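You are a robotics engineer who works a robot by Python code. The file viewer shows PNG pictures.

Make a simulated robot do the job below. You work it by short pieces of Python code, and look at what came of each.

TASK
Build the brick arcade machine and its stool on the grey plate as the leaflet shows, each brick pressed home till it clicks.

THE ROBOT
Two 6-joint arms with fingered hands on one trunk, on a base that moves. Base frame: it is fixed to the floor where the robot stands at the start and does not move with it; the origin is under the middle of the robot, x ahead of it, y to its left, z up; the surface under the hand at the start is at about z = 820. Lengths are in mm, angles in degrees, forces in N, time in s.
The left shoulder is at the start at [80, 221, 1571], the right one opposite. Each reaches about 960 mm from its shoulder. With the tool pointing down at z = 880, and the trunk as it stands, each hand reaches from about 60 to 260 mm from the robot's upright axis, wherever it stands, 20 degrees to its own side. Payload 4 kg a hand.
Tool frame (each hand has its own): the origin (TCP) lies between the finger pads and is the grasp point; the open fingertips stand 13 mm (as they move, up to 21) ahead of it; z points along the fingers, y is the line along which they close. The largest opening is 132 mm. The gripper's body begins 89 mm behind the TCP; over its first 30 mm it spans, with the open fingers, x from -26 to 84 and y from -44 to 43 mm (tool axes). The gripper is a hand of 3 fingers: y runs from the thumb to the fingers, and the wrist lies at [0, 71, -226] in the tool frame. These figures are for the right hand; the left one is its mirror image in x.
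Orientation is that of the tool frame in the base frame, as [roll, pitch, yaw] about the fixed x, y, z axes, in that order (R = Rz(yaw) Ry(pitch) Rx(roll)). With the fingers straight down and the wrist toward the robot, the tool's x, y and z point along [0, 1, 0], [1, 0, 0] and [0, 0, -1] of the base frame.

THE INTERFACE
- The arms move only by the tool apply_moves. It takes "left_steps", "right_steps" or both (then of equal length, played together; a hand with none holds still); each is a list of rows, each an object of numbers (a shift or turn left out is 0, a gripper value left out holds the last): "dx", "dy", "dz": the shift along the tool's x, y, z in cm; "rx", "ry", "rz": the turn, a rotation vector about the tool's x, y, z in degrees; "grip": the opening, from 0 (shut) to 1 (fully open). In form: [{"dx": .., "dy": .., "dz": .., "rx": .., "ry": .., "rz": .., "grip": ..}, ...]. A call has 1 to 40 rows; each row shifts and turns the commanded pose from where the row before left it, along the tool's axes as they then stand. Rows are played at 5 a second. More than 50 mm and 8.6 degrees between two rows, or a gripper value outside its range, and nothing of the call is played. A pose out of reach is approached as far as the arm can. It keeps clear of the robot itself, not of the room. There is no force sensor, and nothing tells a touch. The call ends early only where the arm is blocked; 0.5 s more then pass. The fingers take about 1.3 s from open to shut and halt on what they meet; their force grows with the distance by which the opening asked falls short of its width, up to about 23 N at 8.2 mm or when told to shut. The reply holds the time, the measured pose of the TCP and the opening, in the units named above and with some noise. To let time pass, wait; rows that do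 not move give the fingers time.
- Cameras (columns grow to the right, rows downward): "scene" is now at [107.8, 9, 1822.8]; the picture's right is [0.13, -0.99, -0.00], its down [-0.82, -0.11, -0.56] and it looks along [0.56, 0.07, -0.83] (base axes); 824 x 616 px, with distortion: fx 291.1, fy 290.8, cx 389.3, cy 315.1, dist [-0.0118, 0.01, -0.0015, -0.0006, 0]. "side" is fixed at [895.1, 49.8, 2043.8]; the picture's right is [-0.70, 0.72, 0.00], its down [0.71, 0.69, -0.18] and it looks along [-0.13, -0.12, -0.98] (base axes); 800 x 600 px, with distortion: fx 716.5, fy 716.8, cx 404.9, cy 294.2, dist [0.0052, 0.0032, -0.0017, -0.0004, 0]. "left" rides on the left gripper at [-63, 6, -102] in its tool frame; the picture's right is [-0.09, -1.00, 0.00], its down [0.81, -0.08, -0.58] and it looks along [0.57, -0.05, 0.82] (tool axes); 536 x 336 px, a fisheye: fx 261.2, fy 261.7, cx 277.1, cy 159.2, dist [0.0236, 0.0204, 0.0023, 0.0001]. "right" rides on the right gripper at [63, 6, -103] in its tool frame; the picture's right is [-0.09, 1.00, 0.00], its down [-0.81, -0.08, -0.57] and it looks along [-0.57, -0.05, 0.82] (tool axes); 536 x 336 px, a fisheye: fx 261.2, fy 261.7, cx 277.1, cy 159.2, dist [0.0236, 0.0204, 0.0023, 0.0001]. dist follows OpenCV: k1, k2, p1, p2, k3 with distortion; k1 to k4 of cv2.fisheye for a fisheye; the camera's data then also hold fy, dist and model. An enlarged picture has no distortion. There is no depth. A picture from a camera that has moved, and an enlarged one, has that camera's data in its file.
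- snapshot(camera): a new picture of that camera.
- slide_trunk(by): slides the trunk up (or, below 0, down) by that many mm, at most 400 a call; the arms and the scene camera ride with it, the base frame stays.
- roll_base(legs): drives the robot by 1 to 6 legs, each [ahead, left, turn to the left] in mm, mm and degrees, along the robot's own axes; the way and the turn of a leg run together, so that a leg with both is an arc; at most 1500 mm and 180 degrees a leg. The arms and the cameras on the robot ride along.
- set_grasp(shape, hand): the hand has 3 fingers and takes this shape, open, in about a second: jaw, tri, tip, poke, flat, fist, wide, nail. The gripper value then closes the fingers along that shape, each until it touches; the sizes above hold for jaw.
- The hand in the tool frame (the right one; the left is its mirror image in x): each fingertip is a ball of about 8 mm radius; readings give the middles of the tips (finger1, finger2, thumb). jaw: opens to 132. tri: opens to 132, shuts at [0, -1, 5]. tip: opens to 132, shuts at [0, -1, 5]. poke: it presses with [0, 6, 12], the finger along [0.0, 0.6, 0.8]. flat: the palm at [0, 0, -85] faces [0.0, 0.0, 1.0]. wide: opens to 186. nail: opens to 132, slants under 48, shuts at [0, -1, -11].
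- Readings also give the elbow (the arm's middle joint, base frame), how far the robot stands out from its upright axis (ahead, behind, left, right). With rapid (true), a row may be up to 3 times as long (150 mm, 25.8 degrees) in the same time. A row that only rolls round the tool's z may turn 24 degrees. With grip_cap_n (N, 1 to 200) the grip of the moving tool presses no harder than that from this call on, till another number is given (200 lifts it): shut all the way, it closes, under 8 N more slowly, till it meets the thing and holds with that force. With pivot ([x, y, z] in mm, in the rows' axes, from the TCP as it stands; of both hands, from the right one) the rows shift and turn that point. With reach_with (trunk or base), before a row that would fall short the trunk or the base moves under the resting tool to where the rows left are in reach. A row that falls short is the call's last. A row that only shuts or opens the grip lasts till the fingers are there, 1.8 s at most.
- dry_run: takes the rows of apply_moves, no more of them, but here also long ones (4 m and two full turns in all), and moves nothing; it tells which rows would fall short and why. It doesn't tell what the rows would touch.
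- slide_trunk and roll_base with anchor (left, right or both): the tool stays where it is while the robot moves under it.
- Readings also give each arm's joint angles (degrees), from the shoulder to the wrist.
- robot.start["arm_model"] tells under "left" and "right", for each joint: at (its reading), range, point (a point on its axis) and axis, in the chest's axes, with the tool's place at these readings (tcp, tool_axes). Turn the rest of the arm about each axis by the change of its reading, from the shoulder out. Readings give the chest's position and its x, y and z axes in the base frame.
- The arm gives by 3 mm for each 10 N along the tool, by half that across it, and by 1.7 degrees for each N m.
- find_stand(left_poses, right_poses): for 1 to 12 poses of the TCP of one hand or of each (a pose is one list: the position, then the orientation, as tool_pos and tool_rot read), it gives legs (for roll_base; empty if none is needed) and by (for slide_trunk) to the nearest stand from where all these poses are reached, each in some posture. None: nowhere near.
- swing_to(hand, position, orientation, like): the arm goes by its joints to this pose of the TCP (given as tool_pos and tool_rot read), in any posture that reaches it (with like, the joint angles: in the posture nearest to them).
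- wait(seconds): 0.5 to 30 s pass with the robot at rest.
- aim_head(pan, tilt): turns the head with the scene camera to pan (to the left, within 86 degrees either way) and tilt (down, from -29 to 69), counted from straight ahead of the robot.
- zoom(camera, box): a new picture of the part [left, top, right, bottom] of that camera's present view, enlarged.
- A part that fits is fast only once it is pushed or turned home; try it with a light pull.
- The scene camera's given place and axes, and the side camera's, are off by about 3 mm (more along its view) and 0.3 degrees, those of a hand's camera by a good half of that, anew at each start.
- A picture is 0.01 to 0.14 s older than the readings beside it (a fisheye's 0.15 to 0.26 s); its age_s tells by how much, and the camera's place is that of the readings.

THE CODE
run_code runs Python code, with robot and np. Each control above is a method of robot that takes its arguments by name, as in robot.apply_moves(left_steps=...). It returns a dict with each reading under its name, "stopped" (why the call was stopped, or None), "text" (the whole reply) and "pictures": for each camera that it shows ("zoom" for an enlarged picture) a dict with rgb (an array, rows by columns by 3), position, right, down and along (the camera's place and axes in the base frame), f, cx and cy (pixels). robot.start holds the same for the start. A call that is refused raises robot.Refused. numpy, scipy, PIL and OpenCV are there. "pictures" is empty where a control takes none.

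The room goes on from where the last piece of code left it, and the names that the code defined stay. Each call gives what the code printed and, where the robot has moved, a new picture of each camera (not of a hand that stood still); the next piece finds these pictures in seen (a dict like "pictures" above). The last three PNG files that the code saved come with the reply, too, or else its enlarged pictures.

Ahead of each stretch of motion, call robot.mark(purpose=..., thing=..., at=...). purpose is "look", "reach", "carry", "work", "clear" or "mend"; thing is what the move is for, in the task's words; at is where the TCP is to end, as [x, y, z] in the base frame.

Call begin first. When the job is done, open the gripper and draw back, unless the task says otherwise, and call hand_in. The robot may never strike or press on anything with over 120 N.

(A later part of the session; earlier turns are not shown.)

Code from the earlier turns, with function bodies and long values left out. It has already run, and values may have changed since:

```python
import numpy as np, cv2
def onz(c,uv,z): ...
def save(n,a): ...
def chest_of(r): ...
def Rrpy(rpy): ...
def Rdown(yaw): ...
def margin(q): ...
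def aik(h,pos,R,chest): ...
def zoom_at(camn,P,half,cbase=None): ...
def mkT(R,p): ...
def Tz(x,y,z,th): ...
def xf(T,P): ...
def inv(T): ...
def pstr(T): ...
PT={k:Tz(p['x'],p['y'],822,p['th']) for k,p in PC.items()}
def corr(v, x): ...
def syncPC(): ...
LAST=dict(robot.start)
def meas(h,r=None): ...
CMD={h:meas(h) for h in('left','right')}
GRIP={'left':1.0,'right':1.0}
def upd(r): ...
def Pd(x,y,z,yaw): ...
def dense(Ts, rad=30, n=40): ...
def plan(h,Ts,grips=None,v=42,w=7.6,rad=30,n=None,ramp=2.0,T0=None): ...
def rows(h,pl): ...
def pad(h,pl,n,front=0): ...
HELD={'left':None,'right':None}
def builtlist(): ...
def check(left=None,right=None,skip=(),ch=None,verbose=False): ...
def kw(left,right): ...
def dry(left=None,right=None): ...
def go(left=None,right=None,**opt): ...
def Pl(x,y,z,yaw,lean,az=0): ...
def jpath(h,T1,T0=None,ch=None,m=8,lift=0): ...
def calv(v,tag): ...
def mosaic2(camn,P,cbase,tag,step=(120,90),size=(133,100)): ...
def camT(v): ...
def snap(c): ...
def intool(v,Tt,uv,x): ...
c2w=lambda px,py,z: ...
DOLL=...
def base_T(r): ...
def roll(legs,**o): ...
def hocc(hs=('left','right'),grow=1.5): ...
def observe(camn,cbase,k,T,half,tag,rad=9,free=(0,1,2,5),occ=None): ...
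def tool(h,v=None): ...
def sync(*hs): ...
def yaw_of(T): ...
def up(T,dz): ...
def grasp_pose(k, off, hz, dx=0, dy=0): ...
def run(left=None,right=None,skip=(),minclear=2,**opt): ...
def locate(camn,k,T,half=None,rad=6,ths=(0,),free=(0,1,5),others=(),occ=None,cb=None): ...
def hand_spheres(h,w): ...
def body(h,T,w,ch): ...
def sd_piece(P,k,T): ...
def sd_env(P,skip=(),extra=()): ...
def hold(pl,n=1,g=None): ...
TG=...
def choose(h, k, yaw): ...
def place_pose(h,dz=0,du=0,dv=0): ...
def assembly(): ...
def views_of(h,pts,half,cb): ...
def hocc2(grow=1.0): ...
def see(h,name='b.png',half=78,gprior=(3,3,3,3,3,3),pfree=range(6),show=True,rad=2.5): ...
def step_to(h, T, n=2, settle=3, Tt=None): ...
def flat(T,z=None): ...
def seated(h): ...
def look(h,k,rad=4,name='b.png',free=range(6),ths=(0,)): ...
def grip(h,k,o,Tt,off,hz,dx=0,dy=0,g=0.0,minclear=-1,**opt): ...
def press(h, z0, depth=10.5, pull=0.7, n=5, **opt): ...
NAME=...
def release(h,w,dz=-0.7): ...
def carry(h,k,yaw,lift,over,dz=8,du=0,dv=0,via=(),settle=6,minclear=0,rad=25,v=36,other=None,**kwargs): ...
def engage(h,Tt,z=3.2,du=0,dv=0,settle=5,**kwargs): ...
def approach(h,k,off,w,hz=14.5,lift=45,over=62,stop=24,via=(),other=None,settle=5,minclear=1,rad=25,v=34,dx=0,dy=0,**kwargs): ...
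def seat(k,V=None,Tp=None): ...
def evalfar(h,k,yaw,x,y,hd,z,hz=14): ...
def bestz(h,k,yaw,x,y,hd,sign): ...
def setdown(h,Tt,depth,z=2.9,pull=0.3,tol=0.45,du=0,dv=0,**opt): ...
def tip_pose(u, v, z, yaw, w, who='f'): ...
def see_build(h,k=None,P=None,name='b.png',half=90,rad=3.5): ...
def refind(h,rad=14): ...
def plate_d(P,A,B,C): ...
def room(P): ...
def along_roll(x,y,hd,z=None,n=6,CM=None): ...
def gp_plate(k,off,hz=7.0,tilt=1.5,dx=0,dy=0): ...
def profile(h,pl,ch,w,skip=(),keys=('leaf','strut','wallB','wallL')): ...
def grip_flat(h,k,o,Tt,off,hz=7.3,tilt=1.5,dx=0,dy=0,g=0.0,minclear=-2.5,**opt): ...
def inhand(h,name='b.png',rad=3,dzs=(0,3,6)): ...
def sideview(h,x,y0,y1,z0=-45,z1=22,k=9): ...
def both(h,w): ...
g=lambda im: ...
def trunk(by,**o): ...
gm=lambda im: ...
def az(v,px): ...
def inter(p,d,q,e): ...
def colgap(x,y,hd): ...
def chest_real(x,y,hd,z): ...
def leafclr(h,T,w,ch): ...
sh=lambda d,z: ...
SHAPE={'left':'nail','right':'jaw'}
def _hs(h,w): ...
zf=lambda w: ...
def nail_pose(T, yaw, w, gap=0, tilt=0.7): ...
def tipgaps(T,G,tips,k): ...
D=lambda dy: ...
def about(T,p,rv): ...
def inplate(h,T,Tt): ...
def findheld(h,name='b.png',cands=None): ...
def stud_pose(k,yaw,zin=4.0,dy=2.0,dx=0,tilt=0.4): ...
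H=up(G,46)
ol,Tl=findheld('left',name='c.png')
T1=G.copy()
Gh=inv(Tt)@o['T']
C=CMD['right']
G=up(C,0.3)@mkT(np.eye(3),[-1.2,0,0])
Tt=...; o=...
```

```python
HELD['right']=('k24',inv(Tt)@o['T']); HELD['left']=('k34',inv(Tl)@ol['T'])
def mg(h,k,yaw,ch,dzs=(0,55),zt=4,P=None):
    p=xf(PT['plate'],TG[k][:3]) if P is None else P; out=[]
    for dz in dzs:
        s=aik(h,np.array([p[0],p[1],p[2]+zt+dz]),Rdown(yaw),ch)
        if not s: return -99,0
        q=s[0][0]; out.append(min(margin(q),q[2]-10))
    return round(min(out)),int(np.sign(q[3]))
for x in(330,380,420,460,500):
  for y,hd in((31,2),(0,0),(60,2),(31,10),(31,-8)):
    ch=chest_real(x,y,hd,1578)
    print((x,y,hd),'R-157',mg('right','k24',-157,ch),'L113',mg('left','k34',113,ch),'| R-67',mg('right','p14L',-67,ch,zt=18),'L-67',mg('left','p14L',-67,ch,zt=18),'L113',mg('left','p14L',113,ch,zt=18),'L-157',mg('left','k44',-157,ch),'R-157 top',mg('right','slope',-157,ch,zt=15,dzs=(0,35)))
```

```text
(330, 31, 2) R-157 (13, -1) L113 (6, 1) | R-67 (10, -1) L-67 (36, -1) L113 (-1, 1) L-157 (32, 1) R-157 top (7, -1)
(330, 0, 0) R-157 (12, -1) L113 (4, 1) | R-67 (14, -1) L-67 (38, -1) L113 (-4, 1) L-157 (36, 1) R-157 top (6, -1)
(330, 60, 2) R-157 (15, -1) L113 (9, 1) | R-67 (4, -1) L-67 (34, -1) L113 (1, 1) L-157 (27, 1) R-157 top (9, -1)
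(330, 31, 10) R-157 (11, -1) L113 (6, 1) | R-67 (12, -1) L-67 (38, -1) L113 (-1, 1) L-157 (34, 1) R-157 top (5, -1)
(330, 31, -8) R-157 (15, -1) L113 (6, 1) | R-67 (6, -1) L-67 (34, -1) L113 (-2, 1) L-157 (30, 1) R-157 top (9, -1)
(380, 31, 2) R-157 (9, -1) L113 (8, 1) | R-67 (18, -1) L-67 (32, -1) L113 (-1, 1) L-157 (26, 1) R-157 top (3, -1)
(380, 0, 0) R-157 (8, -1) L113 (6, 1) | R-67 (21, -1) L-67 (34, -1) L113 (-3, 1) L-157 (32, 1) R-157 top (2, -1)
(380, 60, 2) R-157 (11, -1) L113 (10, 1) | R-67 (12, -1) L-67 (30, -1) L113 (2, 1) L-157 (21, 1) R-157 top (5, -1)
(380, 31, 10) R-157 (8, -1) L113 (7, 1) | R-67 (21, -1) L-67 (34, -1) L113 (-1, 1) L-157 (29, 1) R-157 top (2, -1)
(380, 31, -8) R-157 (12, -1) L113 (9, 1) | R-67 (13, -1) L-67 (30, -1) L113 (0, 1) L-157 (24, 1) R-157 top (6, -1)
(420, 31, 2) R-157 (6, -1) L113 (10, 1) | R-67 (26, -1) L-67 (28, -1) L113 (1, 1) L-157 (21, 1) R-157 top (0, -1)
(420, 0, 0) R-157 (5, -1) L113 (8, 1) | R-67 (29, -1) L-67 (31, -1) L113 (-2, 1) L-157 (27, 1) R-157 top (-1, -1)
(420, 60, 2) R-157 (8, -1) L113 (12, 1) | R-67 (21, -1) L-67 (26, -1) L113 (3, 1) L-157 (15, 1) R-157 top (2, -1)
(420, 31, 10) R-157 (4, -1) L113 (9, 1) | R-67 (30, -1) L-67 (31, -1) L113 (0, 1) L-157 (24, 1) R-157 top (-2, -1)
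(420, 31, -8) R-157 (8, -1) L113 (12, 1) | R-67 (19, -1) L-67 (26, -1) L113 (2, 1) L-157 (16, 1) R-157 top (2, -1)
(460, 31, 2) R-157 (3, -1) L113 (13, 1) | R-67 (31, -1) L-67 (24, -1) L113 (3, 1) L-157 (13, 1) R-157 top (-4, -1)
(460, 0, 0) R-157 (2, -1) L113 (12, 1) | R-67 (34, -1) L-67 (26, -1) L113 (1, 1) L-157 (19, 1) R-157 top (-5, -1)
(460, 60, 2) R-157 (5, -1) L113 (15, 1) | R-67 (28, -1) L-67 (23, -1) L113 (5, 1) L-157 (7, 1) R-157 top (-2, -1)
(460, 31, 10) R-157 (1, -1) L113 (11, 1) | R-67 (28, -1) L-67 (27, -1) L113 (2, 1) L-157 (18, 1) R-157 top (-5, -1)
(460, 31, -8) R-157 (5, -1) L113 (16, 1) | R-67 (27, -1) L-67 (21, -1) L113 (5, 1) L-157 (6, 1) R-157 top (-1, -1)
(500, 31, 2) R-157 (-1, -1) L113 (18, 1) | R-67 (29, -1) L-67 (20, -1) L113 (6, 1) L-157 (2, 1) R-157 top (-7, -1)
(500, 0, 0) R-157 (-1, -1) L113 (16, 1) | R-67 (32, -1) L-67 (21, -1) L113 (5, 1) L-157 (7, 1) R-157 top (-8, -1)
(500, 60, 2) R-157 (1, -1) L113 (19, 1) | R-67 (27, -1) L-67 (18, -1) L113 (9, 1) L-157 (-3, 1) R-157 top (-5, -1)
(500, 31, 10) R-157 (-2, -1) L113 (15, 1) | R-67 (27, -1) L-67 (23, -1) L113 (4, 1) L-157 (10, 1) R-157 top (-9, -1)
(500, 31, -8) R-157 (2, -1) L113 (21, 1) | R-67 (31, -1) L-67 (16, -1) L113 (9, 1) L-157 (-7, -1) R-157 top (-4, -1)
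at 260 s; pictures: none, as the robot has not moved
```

```python
sync('left'); C=CMD['right']
tilt=lambda T,a=0.4:T@mkT(Rrpy([-a,0,0]),[0,0,0])
W=[up(C,60),tilt(Pd(1115,-300,945,-160)),tilt(Pd(1060,-60,955,-152)),tilt(Pd(985,-25,955,-148))]
plR=plan('right',W,v=38,rad=45,ramp=2.5)
L=CMD['left']; plL=plan('left',[up(L,110),tilt(Pd(905,215,955,-165))],n=len(plR),rad=30,ramp=2.5)
print([leafclr('right',T,50,chest_of(LAST)) for T,_ in plR])
print(check(plL,plR)); print(dry(plL,plR))
print(along_roll(400,45,0,CM={'left':plL[-1][0],'right':plR[-1][0]})[:2])
```

```text
[(32, 45), (38, 53), (53, 55), (67, 49), (76, 44), (79, 41), (77, 38), (76, 35), (76, 33), (81, 30), (77, 28), (70, 25), (61, 23), (61, 22), (62, 21)]
{'left': {'n': 15, 'clear': (22.0, 'w22', 'held', 0), 'margin': (30, 13), 'jump': 4, 'q': [4, -17, 109, 39, -85, 98]}, 'right': {'n': 15, 'clear': (15.6, 'k44', 'held', 0), 'margin': (21, 14), 'jump': 10, 'q': [-33, 0, 92, -40, -94, -89]}, 'arms': 89}
['every row is in reach']
((43.2, 'doll5', 'fing'), (42.3, 'leaf', 'fing'))
at 260 s; pictures: scene, side
```

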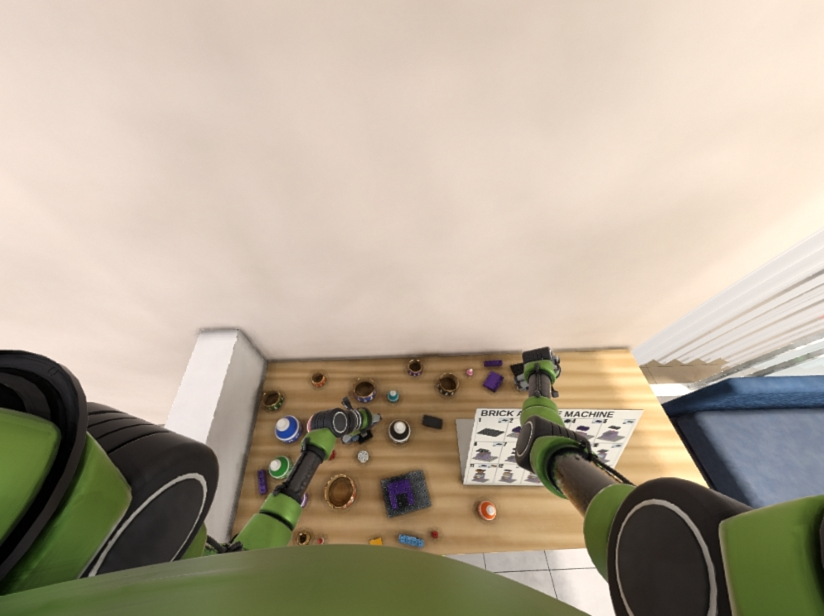

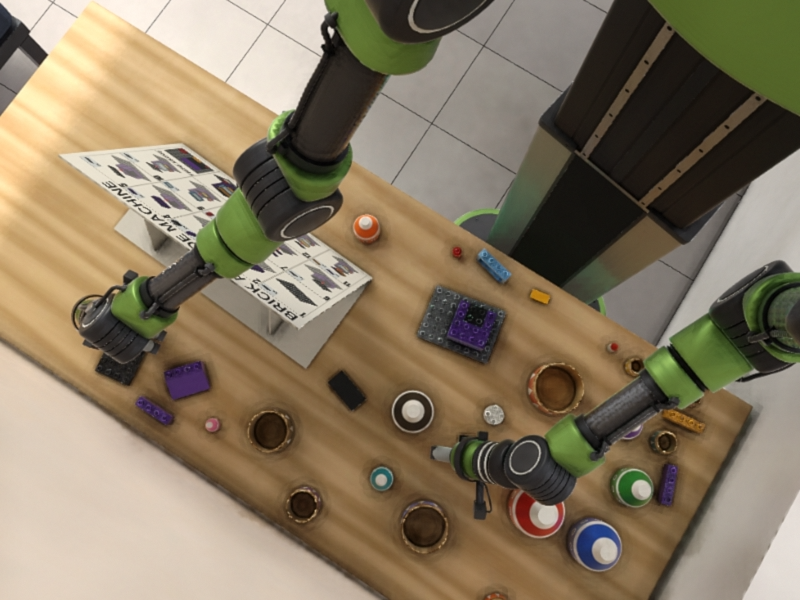

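```python
robot.mark(purpose='carry',thing=NAME['k24'],at=xf(PT['plate'],TG['k24'][:3]).round().tolist())
r=run(left=plL,right=plR)
PT.pop('k24',None); PT.pop('k34',None)
o,Tt=findheld('right'); ol,Tl=findheld('left',name='c.png')
```

```text
{'left': {'n': 15, 'clear': (22.0, 'w22', 'held', 0), 'margin': (30, 13), 'jump': 4, 'q': [4, -17, 109, 39, -85, 98]}, 'right': {'n': 15, 'clear': (15.6, 'k44', 'held', 0), 'margin': (21, 14), 'jump': 10, 'q': [-33, 0, 92, -40, -94, -89]}, 'arms': 89} 
left t 263.7 at [905.9, 215.6, 955.5] [179.6, 0.1, -165.1] err [0.9 0.6 0.5] w 30.6 [[-12.4, 23.8, -10.7], [12.2, 24.3, -10.5], [-0.8, -21.8, -13.6]]
right t 263.7 at [984.6, -26.3, 954.2] [179.6, 0.0, -147.8] err [-0.4 -1.3 -0.8] w 30.1 [[12.6, 23.9, -11.3], [-12.0, 22.8, -11.0], [0.2, -23.5, -11.9]]
in hand [-4.61 -4.85 8.34 | -179.47 1.38 -85.07] was [0.47 -0.08 3.99 | 179.68 1.55 -89.85] world [991.33 -27.72 945.02 | 0.62 -0.90 -62.80] 81 307 0.04
[[-26.7, -19.4, 20.5], [-27.7, 5.2, 20.0], [19.5, -3.0, 19.8]]
in hand [0.28 -1.72 3.75 | 177.64 -0.07 178.96] was [0.08 -2.07 3.36 | 179.22 0.53 178.92] world [906.43 213.59 952.19 | -1.92 -0.03 16.01] 531 550 0.03
[[13.1, 24.7, 15.5], [-11.5, 25.6, 15.3], [0.7, -20.8, 16.5]]
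at 264 s; pictures: scene, right, left, side, b.png, c.png
```

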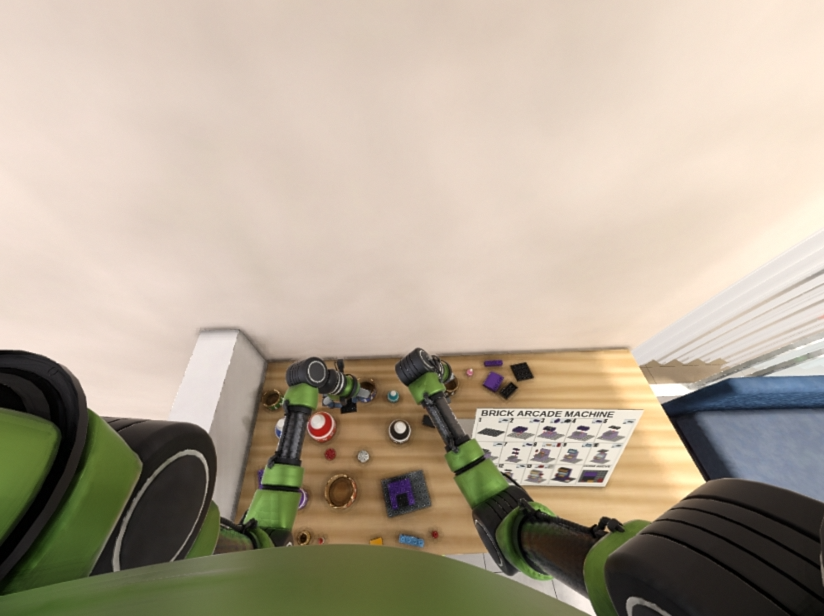

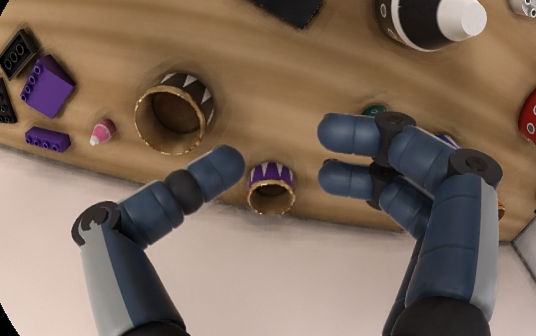

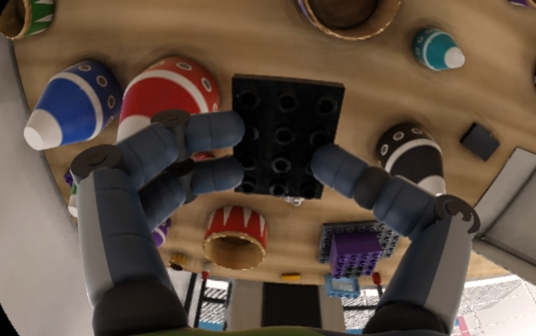

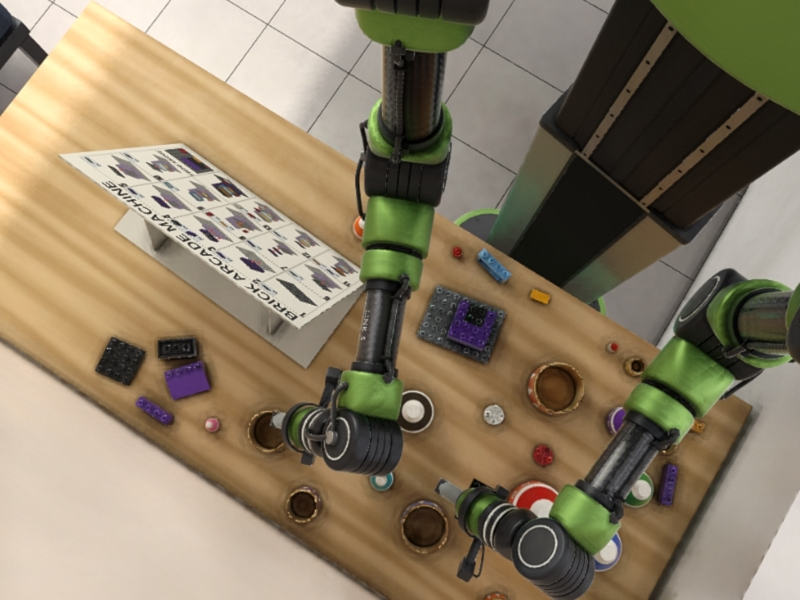

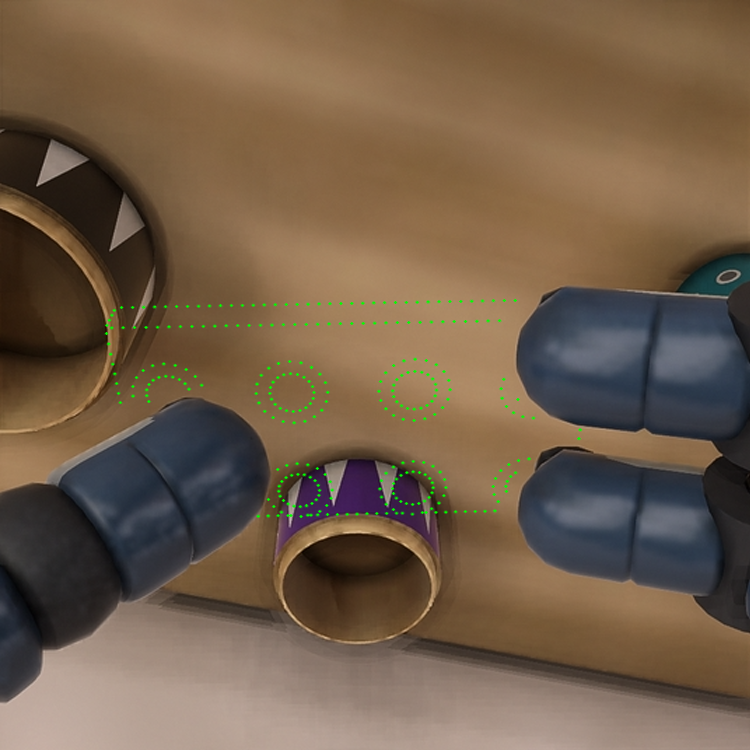

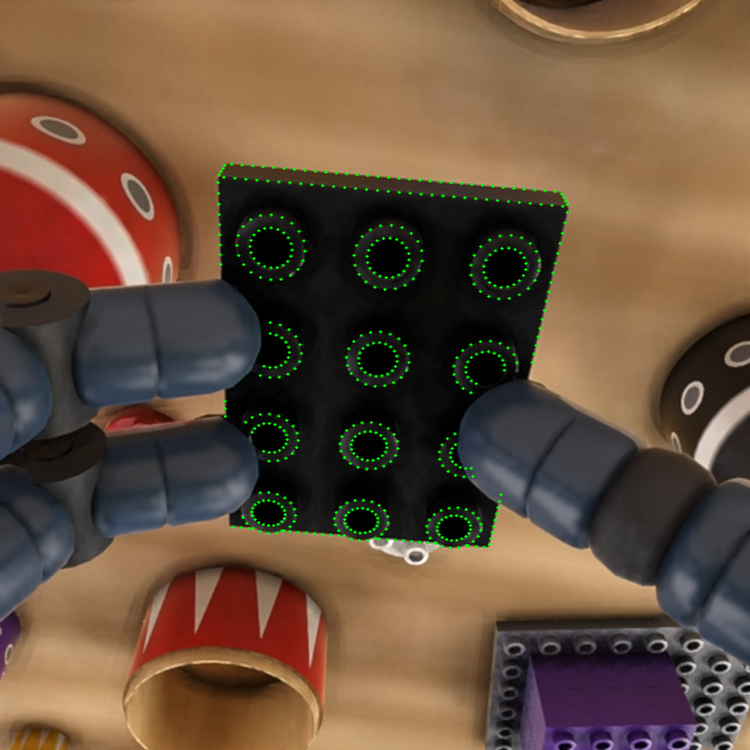

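```python
HELD['right']=None
save('b.png',robot.zoom(camera='side',box=[80,310,240,440])['pictures']['zoom']['rgb'])
save('c.png',gm(robot.zoom(camera='right',box=[0,10,130,170])['pictures']['zoom']['rgb']))
save('d.png',robot.zoom(camera='scene',box=[455,350,545,410])['pictures']['zoom']['rgb'])
```

```text
at 264 s; pictures: b.png, c.png, d.png
```

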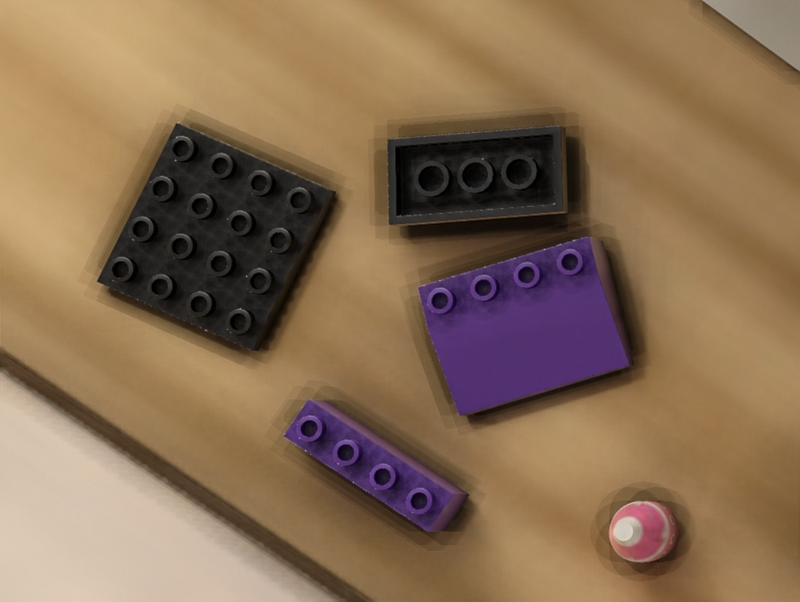

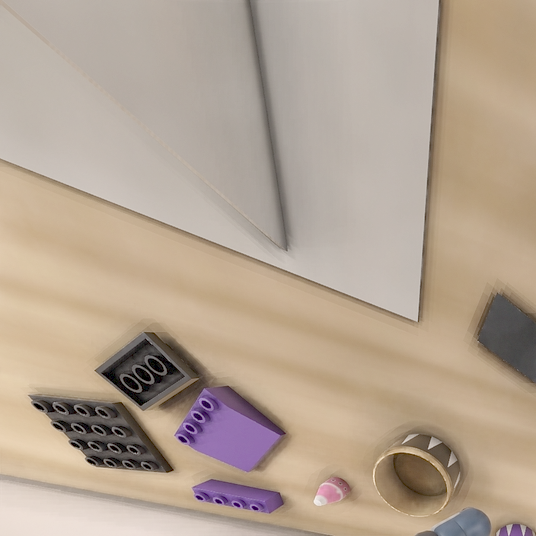

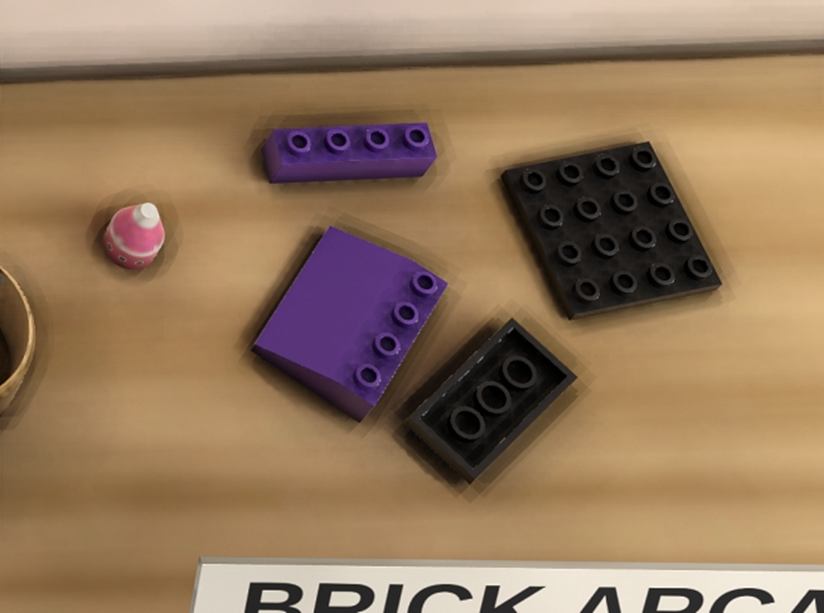

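```python
HELD['left']=('k34',inv(Tl)@ol['T']); Gh=HELD['left'][1]
Wp=Tz(783.4,151.0,822+23.3,125-180); P=Wp@inv(Gh); print(pstr(P))
L=CMD['left']; mid=Pd(850,178,925,160)
pl=hold(plan('left',[mid,up(P,32),up(P,3)],v=24,w=6.5,rad=25,ramp=2.5),4)
robot.mark(purpose='mend',thing=NAME['k34'],at=P[:3,3].round().tolist())
r=run(left=pl,skip=('w22',),minclear=5)
ol,Tl=findheld('left'); HELD['left']=('k34',inv(Tl)@ol['T'])
cb=snap('left'); ow=locate('left','w22',PT['w22'],rad=3,free=(0,1,2),occ=hocc2(),cb=cb,others=[('k34',ol['T'])]); print(pstr(ow['T']),ow['inf']['n'])
```

```text
[784.85 151.64 849.12 | 177.64 0.03 123.96]
{'left': {'n': 19, 'clear': (30.9, 'doll9', 'held', 13), 'margin': (12, 11), 'jump': 5, 'q': [-19, -20, 93, 29, -98, 49]}, 'arms': 65} 
left t 267.6 at [785.4, 151.4, 852.0] [177.7, -0.1, 124.1] err [ 0.6 -0.2 -0.1] w 30.4 [[-11.8, 21.9, -9.4], [11.9, 23.8, -10.7], [-0.4, -22.5, -12.5]]
in hand [0.15 -2.47 3.79 | 179.22 -0.09 178.87] was [0.28 -1.72 3.75 | 177.64 -0.07 178.96] world [782.60 151.90 847.88 | 1.50 0.16 -54.69] 545 554 0.07
[[12.4, 23.9, 13.5], [-11.2, 26.3, 14.8], [0.1, -20.3, 16.0]]
[786.41 149.96 822.00 | 0.00 0.00 -100.23] 0
at 268 s; pictures: scene, left, side, b.png
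```

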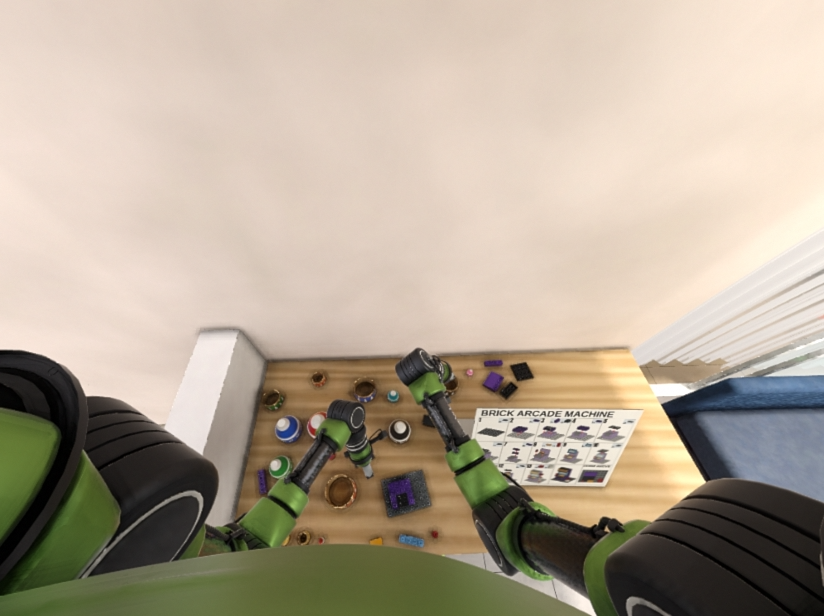

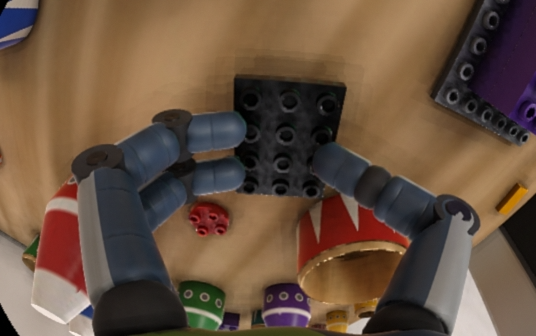

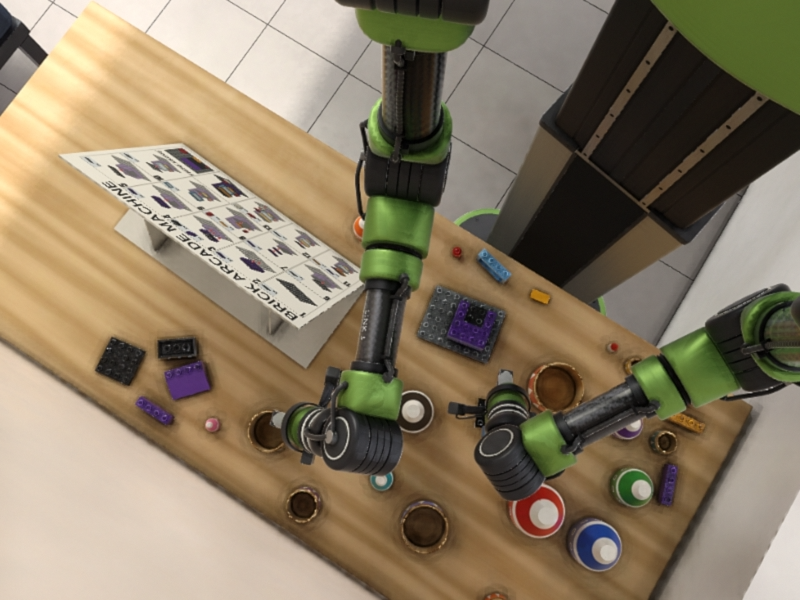

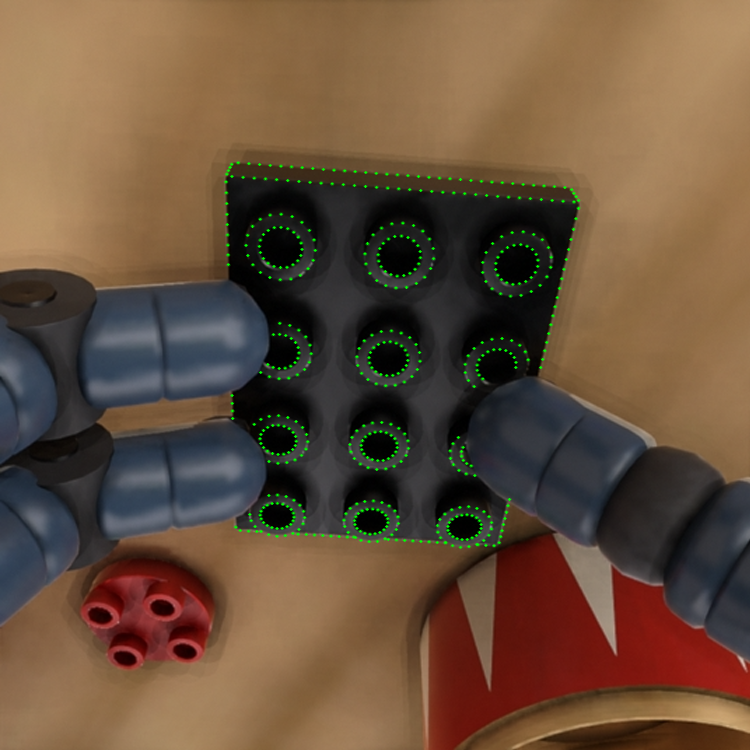

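```python
C=CMD['left']; G=up(C,-3.0)@mkT(Rrpy([1.3,0,0]),[0,0,0]); G[:2,3]+=[0.6,-0.6]
r=go(left=hold(plan('left',[G],n=2,ramp=1),2)+[(G,41/132),(G,None)])
robot.mark(purpose='clear',thing=NAME['k34'],at=up(G,30)[:3,3].round().tolist())
r=go(left=hold(plan('left',[up(G,30)],n=4,ramp=1.5),4),grip_cap_n=200)
HELD['left']=None; PT['k34']=Tz(783.2,151.3,845.3,125.3); ol,Tl=look('left','k34',rad=4)
```

```text
left t 269.5 at [785.7, 150.4, 848.4] [178.9, -0.1, 124.0] err [ 0.3 -0.6 -0.7] w 41.0 [[-12.1, 28.0, -9.4], [12.2, 29.3, -11.2], [0.6, -28.3, -11.9]]
left t 271.2 at [785.9, 148.9, 877.5] [178.9, -0.1, 124.0] err [ 0.5 -2.1 -1.6] w 40.6 [[-12.1, 28.0, -9.4], [12.2, 29.3, -11.2], [-0.5, -30.2, -11.6]]
k34 [783.41 148.65 844.05 | -0.00 0.08 125.47] was [783.20 151.30 845.30 | 0.00 0.00 125.30] s 7.3 660 670 0.02 | in tool [0.51 -2.84 33.50 | -178.96 -0.05 -1.35]
at 271 s; pictures: scene, left, side, b.png
```

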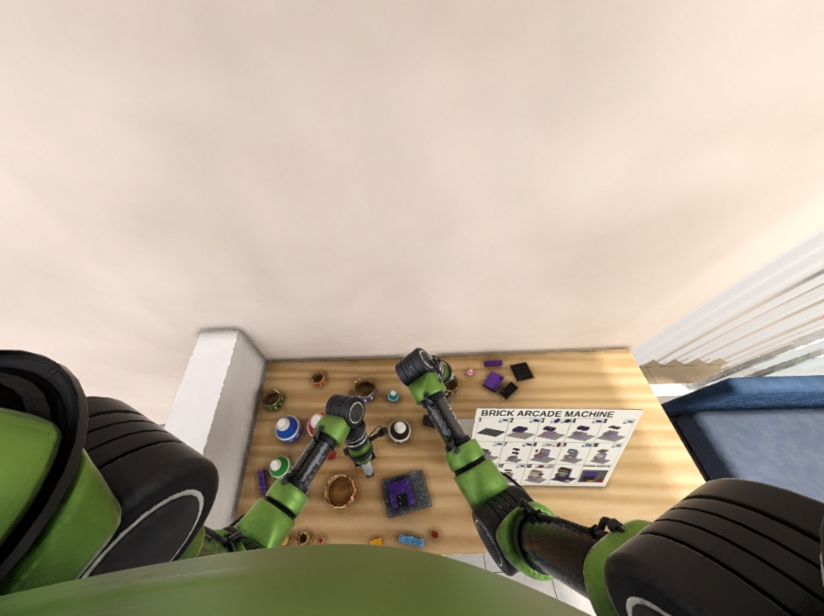

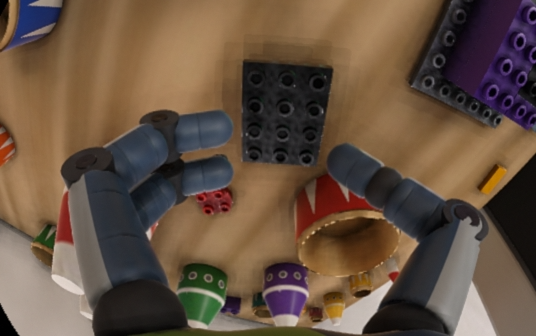

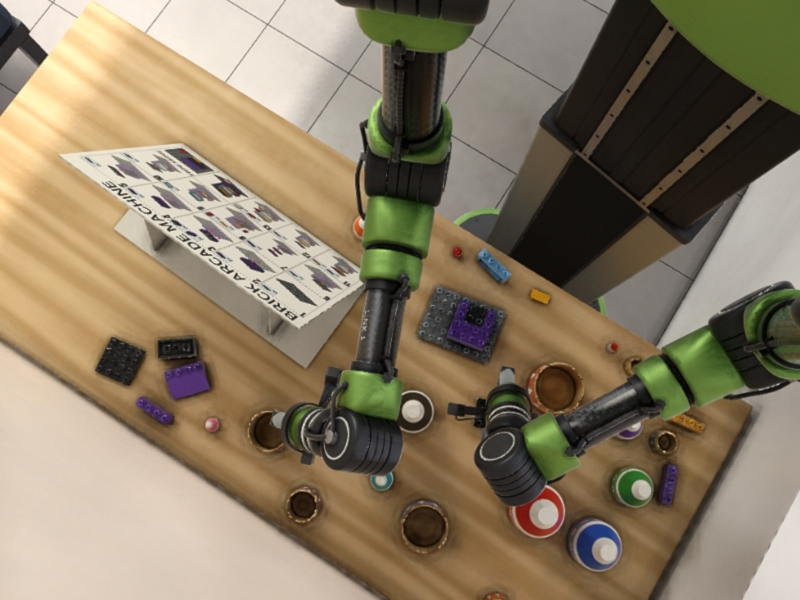

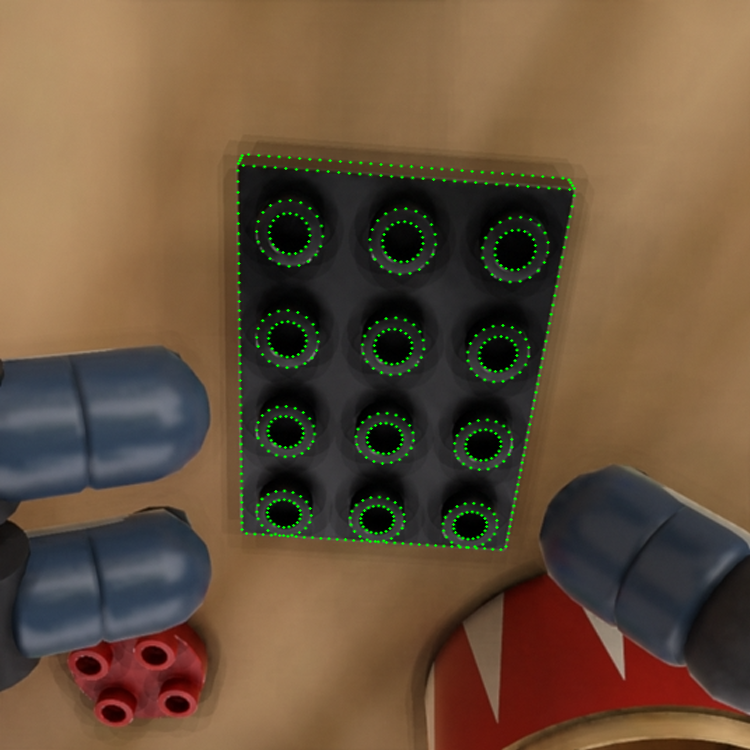

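```python
PT['k34']=flat(ol['T'],845.0)
v=calv(dict(robot.zoom(camera='side',box=[80,310,240,440])['pictures']['zoom']),'side')
Q=onz(v,[(388,140),(566,127),(567,212),(390,222)],832.5); c=Q.mean(0); d=(Q[0]-Q[1]+Q[3]-Q[2])/2; print(Q.round(1),c,np.linalg.norm(d))
NAME['ktiU']=NAME['k24']; PT['ktiU']=Tz(c[0],c[1],826.3,np.degrees(np.arctan2(d[1],d[0])))
for k in('ktiU','slope','k44','p14R'):
    o=locate('side',k,PT[k],rad=4,free=(0,1,5),occ=hocc()); print(k,pstr(o['T']),pstr(PT[k]),o['inf']['n'],o['inf']['nvis'])
    if k in('ktiU','slope'): PT[k]=o['T']
U=PT['ktiU']; print('slope corners in k24',xf(inv(U)@PT['slope'],[(a*31.8,b*23.8,0) for a in(-1,1) for b in(-1,1)]).round(1)[:,:2])
print('k44 corners',xf(inv(U)@PT['k44'],[(a*31.8,b*31.8,0) for a in(-1,1) for b in(-1,1)]).round(1)[:,:2])
SHAPE['right']='jaw'; ch=chest_of(LAST); th0=yaw_of(U)
for dyaw,w in((-180,38),(-165,44),(-155,50),(-90,70),(-105,76)):
  for s in(0,10,18):
    p=xf(U,[s,0,0]); G=Pd(p[0],p[1],822+8.3+4.6,th0+dyaw); c_=check(right=[(G,w/132)],skip=('ktiU',))['right']; print(round(th0+dyaw),s,c_['clear'],c_['margin'],c_['q'],leafclr('right',G,w,ch))
```

```text
[[1087.9 -343.   832.5]
 [1039.2 -299.7  832.5]
 [1060.2 -276.6  832.5]
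 [1107.6 -320.2  832.5]] [1073.74159868 -309.89321932  832.5       ] 64.74715803723987
ktiU [1074.58 -310.53 826.30 | 0.00 0.00 -41.41] [1073.74 -309.89 826.30 | 0.00 0.00 -42.11] 202 204
slope [1098.88 -257.30 822.00 | 0.00 0.00 -29.28] [1099.22 -258.04 822.00 | 0.00 0.00 -28.85] 488 488
k44 [1156.53 -364.26 822.00 | 0.00 0.00 -68.99] [1157.85 -363.59 822.00 | 0.00 0.00 -69.04] 904 911
p14R [1170.32 -259.23 822.00 | 0.00 0.00 -77.85] [1170.36 -259.28 822.00 | 0.00 0.00 -77.82] 361 361
slope corners in k24 [[-43.1  26. ]
 [-53.1  72.6]
 [ 19.1  39.4]
 [  9.1  86. ]]
k44 corners [[ 54.6   1.9]
 [ 84.1  58.2]
 [111.  -27.6]
 [140.5  28.7]]
-221 0 (-7.9, 'slope', 'fing', 0) (24, 0) [10, 31, 26, -33, -83, -45] (60, 24)
-221 10 (1000000000.0,) (-99, 0) None (-99, -99)
-221 18 (1000000000.0,) (-99, 0) None (-99, -99)
-206 0 (-7.9, 'slope', 'fing', 0) (35, 0) [9, 25, 37, -38, -80, -58] (52, 35)
-206 10 (-7.6, 'slope', 'fing', 0) (30, 0) [10, 28, 32, -39, -78, -57] (58, 30)
-206 18 (-6.2, 'slope', 'fing', 0) (25, 0) [10, 30, 27, -39, -76, -56] (64, 25)
-196 0 (-9.0, 'slope', 'fing', 0) (39, 0) [9, 22, 42, -41, -76, -66] (45, 39)
-196 10 (-7.9, 'slope', 'fing', 0) (37, 0) [10, 24, 39, -41, -75, -65] (51, 37)
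-196 18 (-7.9, 'slope', 'fing', 0) (33, 0) [10, 26, 35, -42, -73, -65] (56, 33)
-131 0 (-17.1, 'leaf', 'fore', 0) (42, 0) [13, 8, 63, -32, -38, -130] (-17, 42)
-131 10 (-12.3, 'leaf', 'fore', 0) (41, 0) [14, 9, 61, -31, -38, -131] (-12, 41)
-131 18 (-7.8, 'leaf', 'fore', 0) (41, 0) [14, 10, 59, -31, -37, -131] (-8, 41)
-146 0 (-6.4, 'leaf', 'fore', 0) (58, 0) [11, 10, 60, -40, -47, -111] (-6, 58)
-146 10 (-5.9, 'slope', 'fing', 0) (56, 0) [12, 11, 58, -40, -46, -111] (0, 56)
-146 18 (-4.3, 'slope', 'fing', 0) (54, 0) [12, 12, 56, -40, -46, -111] (5, 54)
at 271 s; pictures: 1245_zoom.png, 1247_zoom.png, 1249_zoom.png
```

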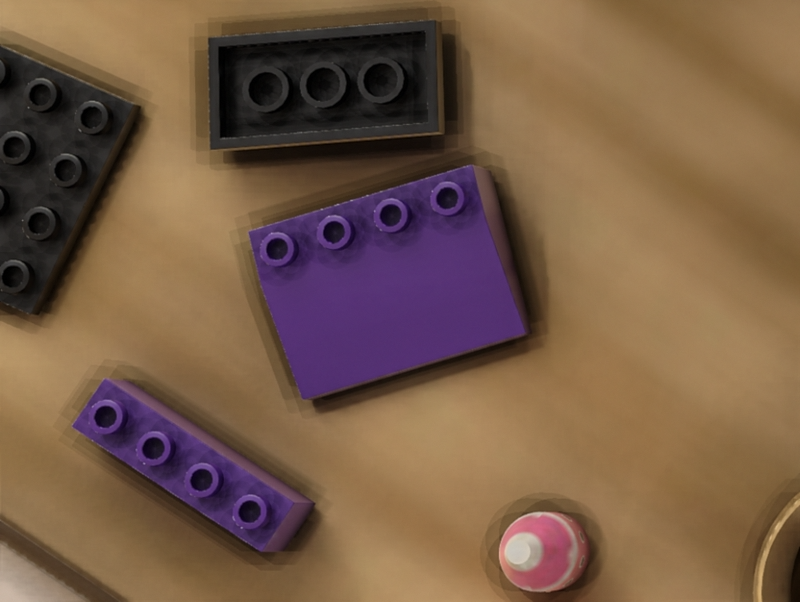

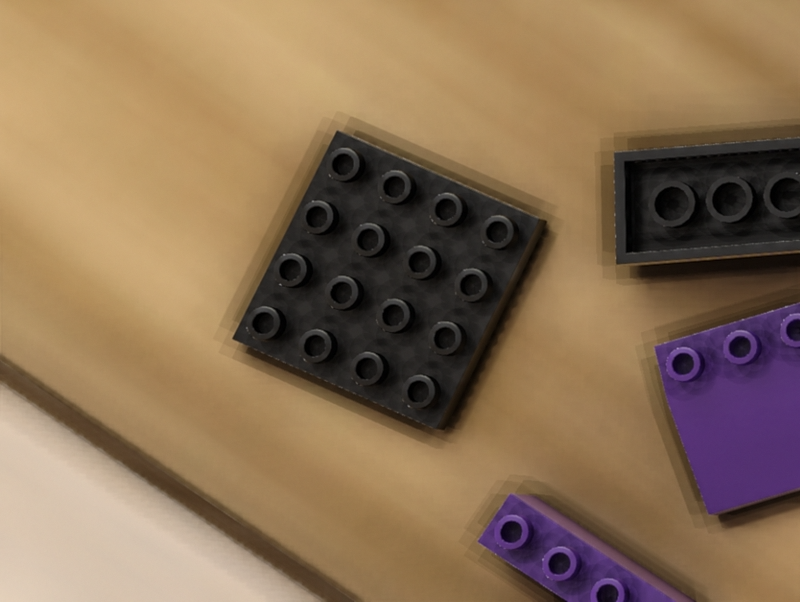

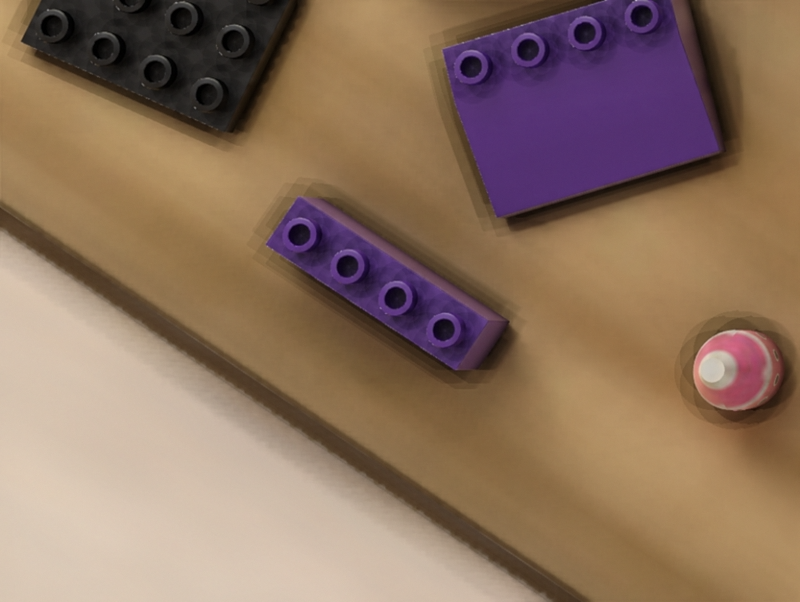

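```python
import time
print(TG); print({k:pstr(T) for k,T in PT.items()}); print(DOLL); print(NAME)
```

```text
{'p24R': (-16, -16, 6.4, 0), 'p24L': (-16, 16, 6.4, 0), 'p24F': (-16, 16, 25.6, 0), 'k22': (-16, -16, 25.6, 0), 'p12L': (-40, -16, 25.6, 90), 'p12R': (8, -16, 25.6, 90), 'k24': (-16, 16, 44.8, 0), 'k34': (-16, -24, 44.8, 0), 'p14R': (-16, 24, 51.2, 0), 'p14L': (-16, 24, 70.4, 0), 'otile': (0, -40, 51.2, 0), 'r11': (-40, -40, 51.2, 0), 'win': (-16, -8, 51.2, 0), 'k44': (-16, 0, 89.6, 0), 'slope': (-16, 8, 96, 0), 'o14': (-16, -24, 96, 0), 'ktile': (-16, -16, 115.2, 0), 'w22': (48, -32, 6.4, 0), 'r22': (48, -32, 25.6, 0)}
{'p14L': '[666.44 432.06 822.00 | 0.00 0.00 29.89]', 'p14R': '[1170.36 -259.28 822.00 | 0.00 0.00 -77.82]', 'win': '[600.25 -21.49 822.00 | 0.00 0.00 -90.71]', 'k44': '[1157.85 -363.59 822.00 | 0.00 0.00 -69.04]', 'slope': '[1098.88 -257.30 822.00 | 0.00 0.00 -29.28]', 'plate': '[698.43 1.99 822.00 | 0.00 0.00 -67.07]', 'otile': '[579.10 71.24 822.00 | 0.00 0.00 -67.86]', 'ktile': '[924.76 -54.22 822.00 | 0.00 0.00 -94.91]', 'r11': '[623.70 -84.80 822.00 | 0.00 0.00 -137.03]', 'w22': '[782.67 150.50 822.00 | 0.00 0.00 -100.23]', 'r22': '[773.21 254.80 822.00 | 0.00 0.00 -38.64]', 'o14': '[569.49 383.86 822.00 | 0.00 0.00 -71.08]', 'k34': '[783.41 148.65 845.00 | 0.00 0.00 125.47]', 'ktiU': '[1074.58 -310.53 826.30 | 0.00 0.00 -41.41]'}
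[(873, 49, 34, 98, 1), (985, 87, 19, 60, 1), (705, -224, 25, 66, 1), (1118, -173, 12, 43, 1), (821, 403, 37.5, 97, 1), (845.7, 299, 42, 107, 1), (712, 389, 30.5, 78, 1), (641.6, 313.5, 26.5, 68, 1), (560, 216.5, 7, 34, 1), (680, 193, 42, 44, 0), (620, 382.5, 18.5, 23, 0), (990, 185, 39, 42, 0), (1100, 24, 27, 34, 0), (1056, -98, 35, 38, 0), (558.4, 266.7, 14, 20, 0), (549, 321, 15, 45, 1), (533, 370, 10.5, 18, 0)]
{'p24R': 'purple 2x4 brick', 'p24L': 'purple 2x4 brick', 'p24F': 'purple 2x4 brick', 'k22': 'black 2x2 brick', 'p12L': 'purple 1x2 brick', 'p12R': 'purple 1x2 brick', 'k24': 'black 2x4 plate', 'k34': 'black 3x4 plate', 'p14R': 'purple 1x4 brick', 'p14L': 'purple 1x4 brick', 'otile': 'orange 1x2 tile', 'r11': 'red round brick (joystick)', 'win': 'blue window (screen)', 'k44': 'black 4x4 plate', 'slope': 'purple slope', 'o14': 'orange 1x4 brick', 'ktile': 'black 2x4 tile', 'w22': 'white round brick (stool)', 'r22': 'red round plate (stool seat)', 'ktiU': 'black 2x4 plate'}
at 271 s; pictures: none, as the robot has not moved
```

```python
a=snap('side'); b=snap('scene')
save('a.png',cv2.resize(a['rgb'],None,fx=1.6,fy=1.6,interpolation=cv2.INTER_CUBIC))
save('b.png',cv2.resize(b['rgb'],None,fx=1.6,fy=1.6,interpolation=cv2.INTER_CUBIC))
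v=zoom_at('side',np.array([1110,-290,825.]),80,a); save('c.png',gm(v['rgb']))
print(LAST['text'])
```

```text
time_s: 271.2
left_tool_pos: [785.9, 148.9, 877.5]
left_tool_rot: [178.9, -0.1, 124.0]
left_gripper_width: 40.6
left_shape: nail
left_fingertips: [[-12.1, 28.0, -9.4], [12.2, 29.3, -11.2], [-0.5, -30.2, -11.6]]
left_joint angles: [-19.3, -20.8, 0.0, 98.8, 30.2, -102.8, 51.6]
left_elbow: [528.4, 286.5, 1213.1]
right_tool_pos: [984.4, -26.8, 954.3]
right_tool_rot: [179.6, 0.0, -147.8]
right_gripper_width: 30.1
right_shape: nail
right_fingertips: [[12.6, 23.9, -11.3], [-12.0, 22.8, -11.0], [0.2, -23.5, -11.9]]
right_joint angles: [-33.2, -0.4, 0.0, 93.0, -39.7, -93.8, -89.4]
right_elbow: [663.3, -163.1, 1204.9]
left joints allow a turn about the tool's z of: [30.0, -100.0]
trunk travel left (down, up): [-830.0, 10.0]
robot x, y, heading: [549.7, 30.9, 1.9]
stands out: [482.0, 290.0, 318.0, 320.0]
chest position: [550.8, 32.0, 1577.9]
chest axes: [[0.9994, 0.0338, -0.0011], [-0.0338, 0.9994, -0.0003], [0.0011, 0.0003, 1.0]]
head pan, tilt: [7.3, 55.6]
at 271 s; pictures: a.png, b.png, c.png
```

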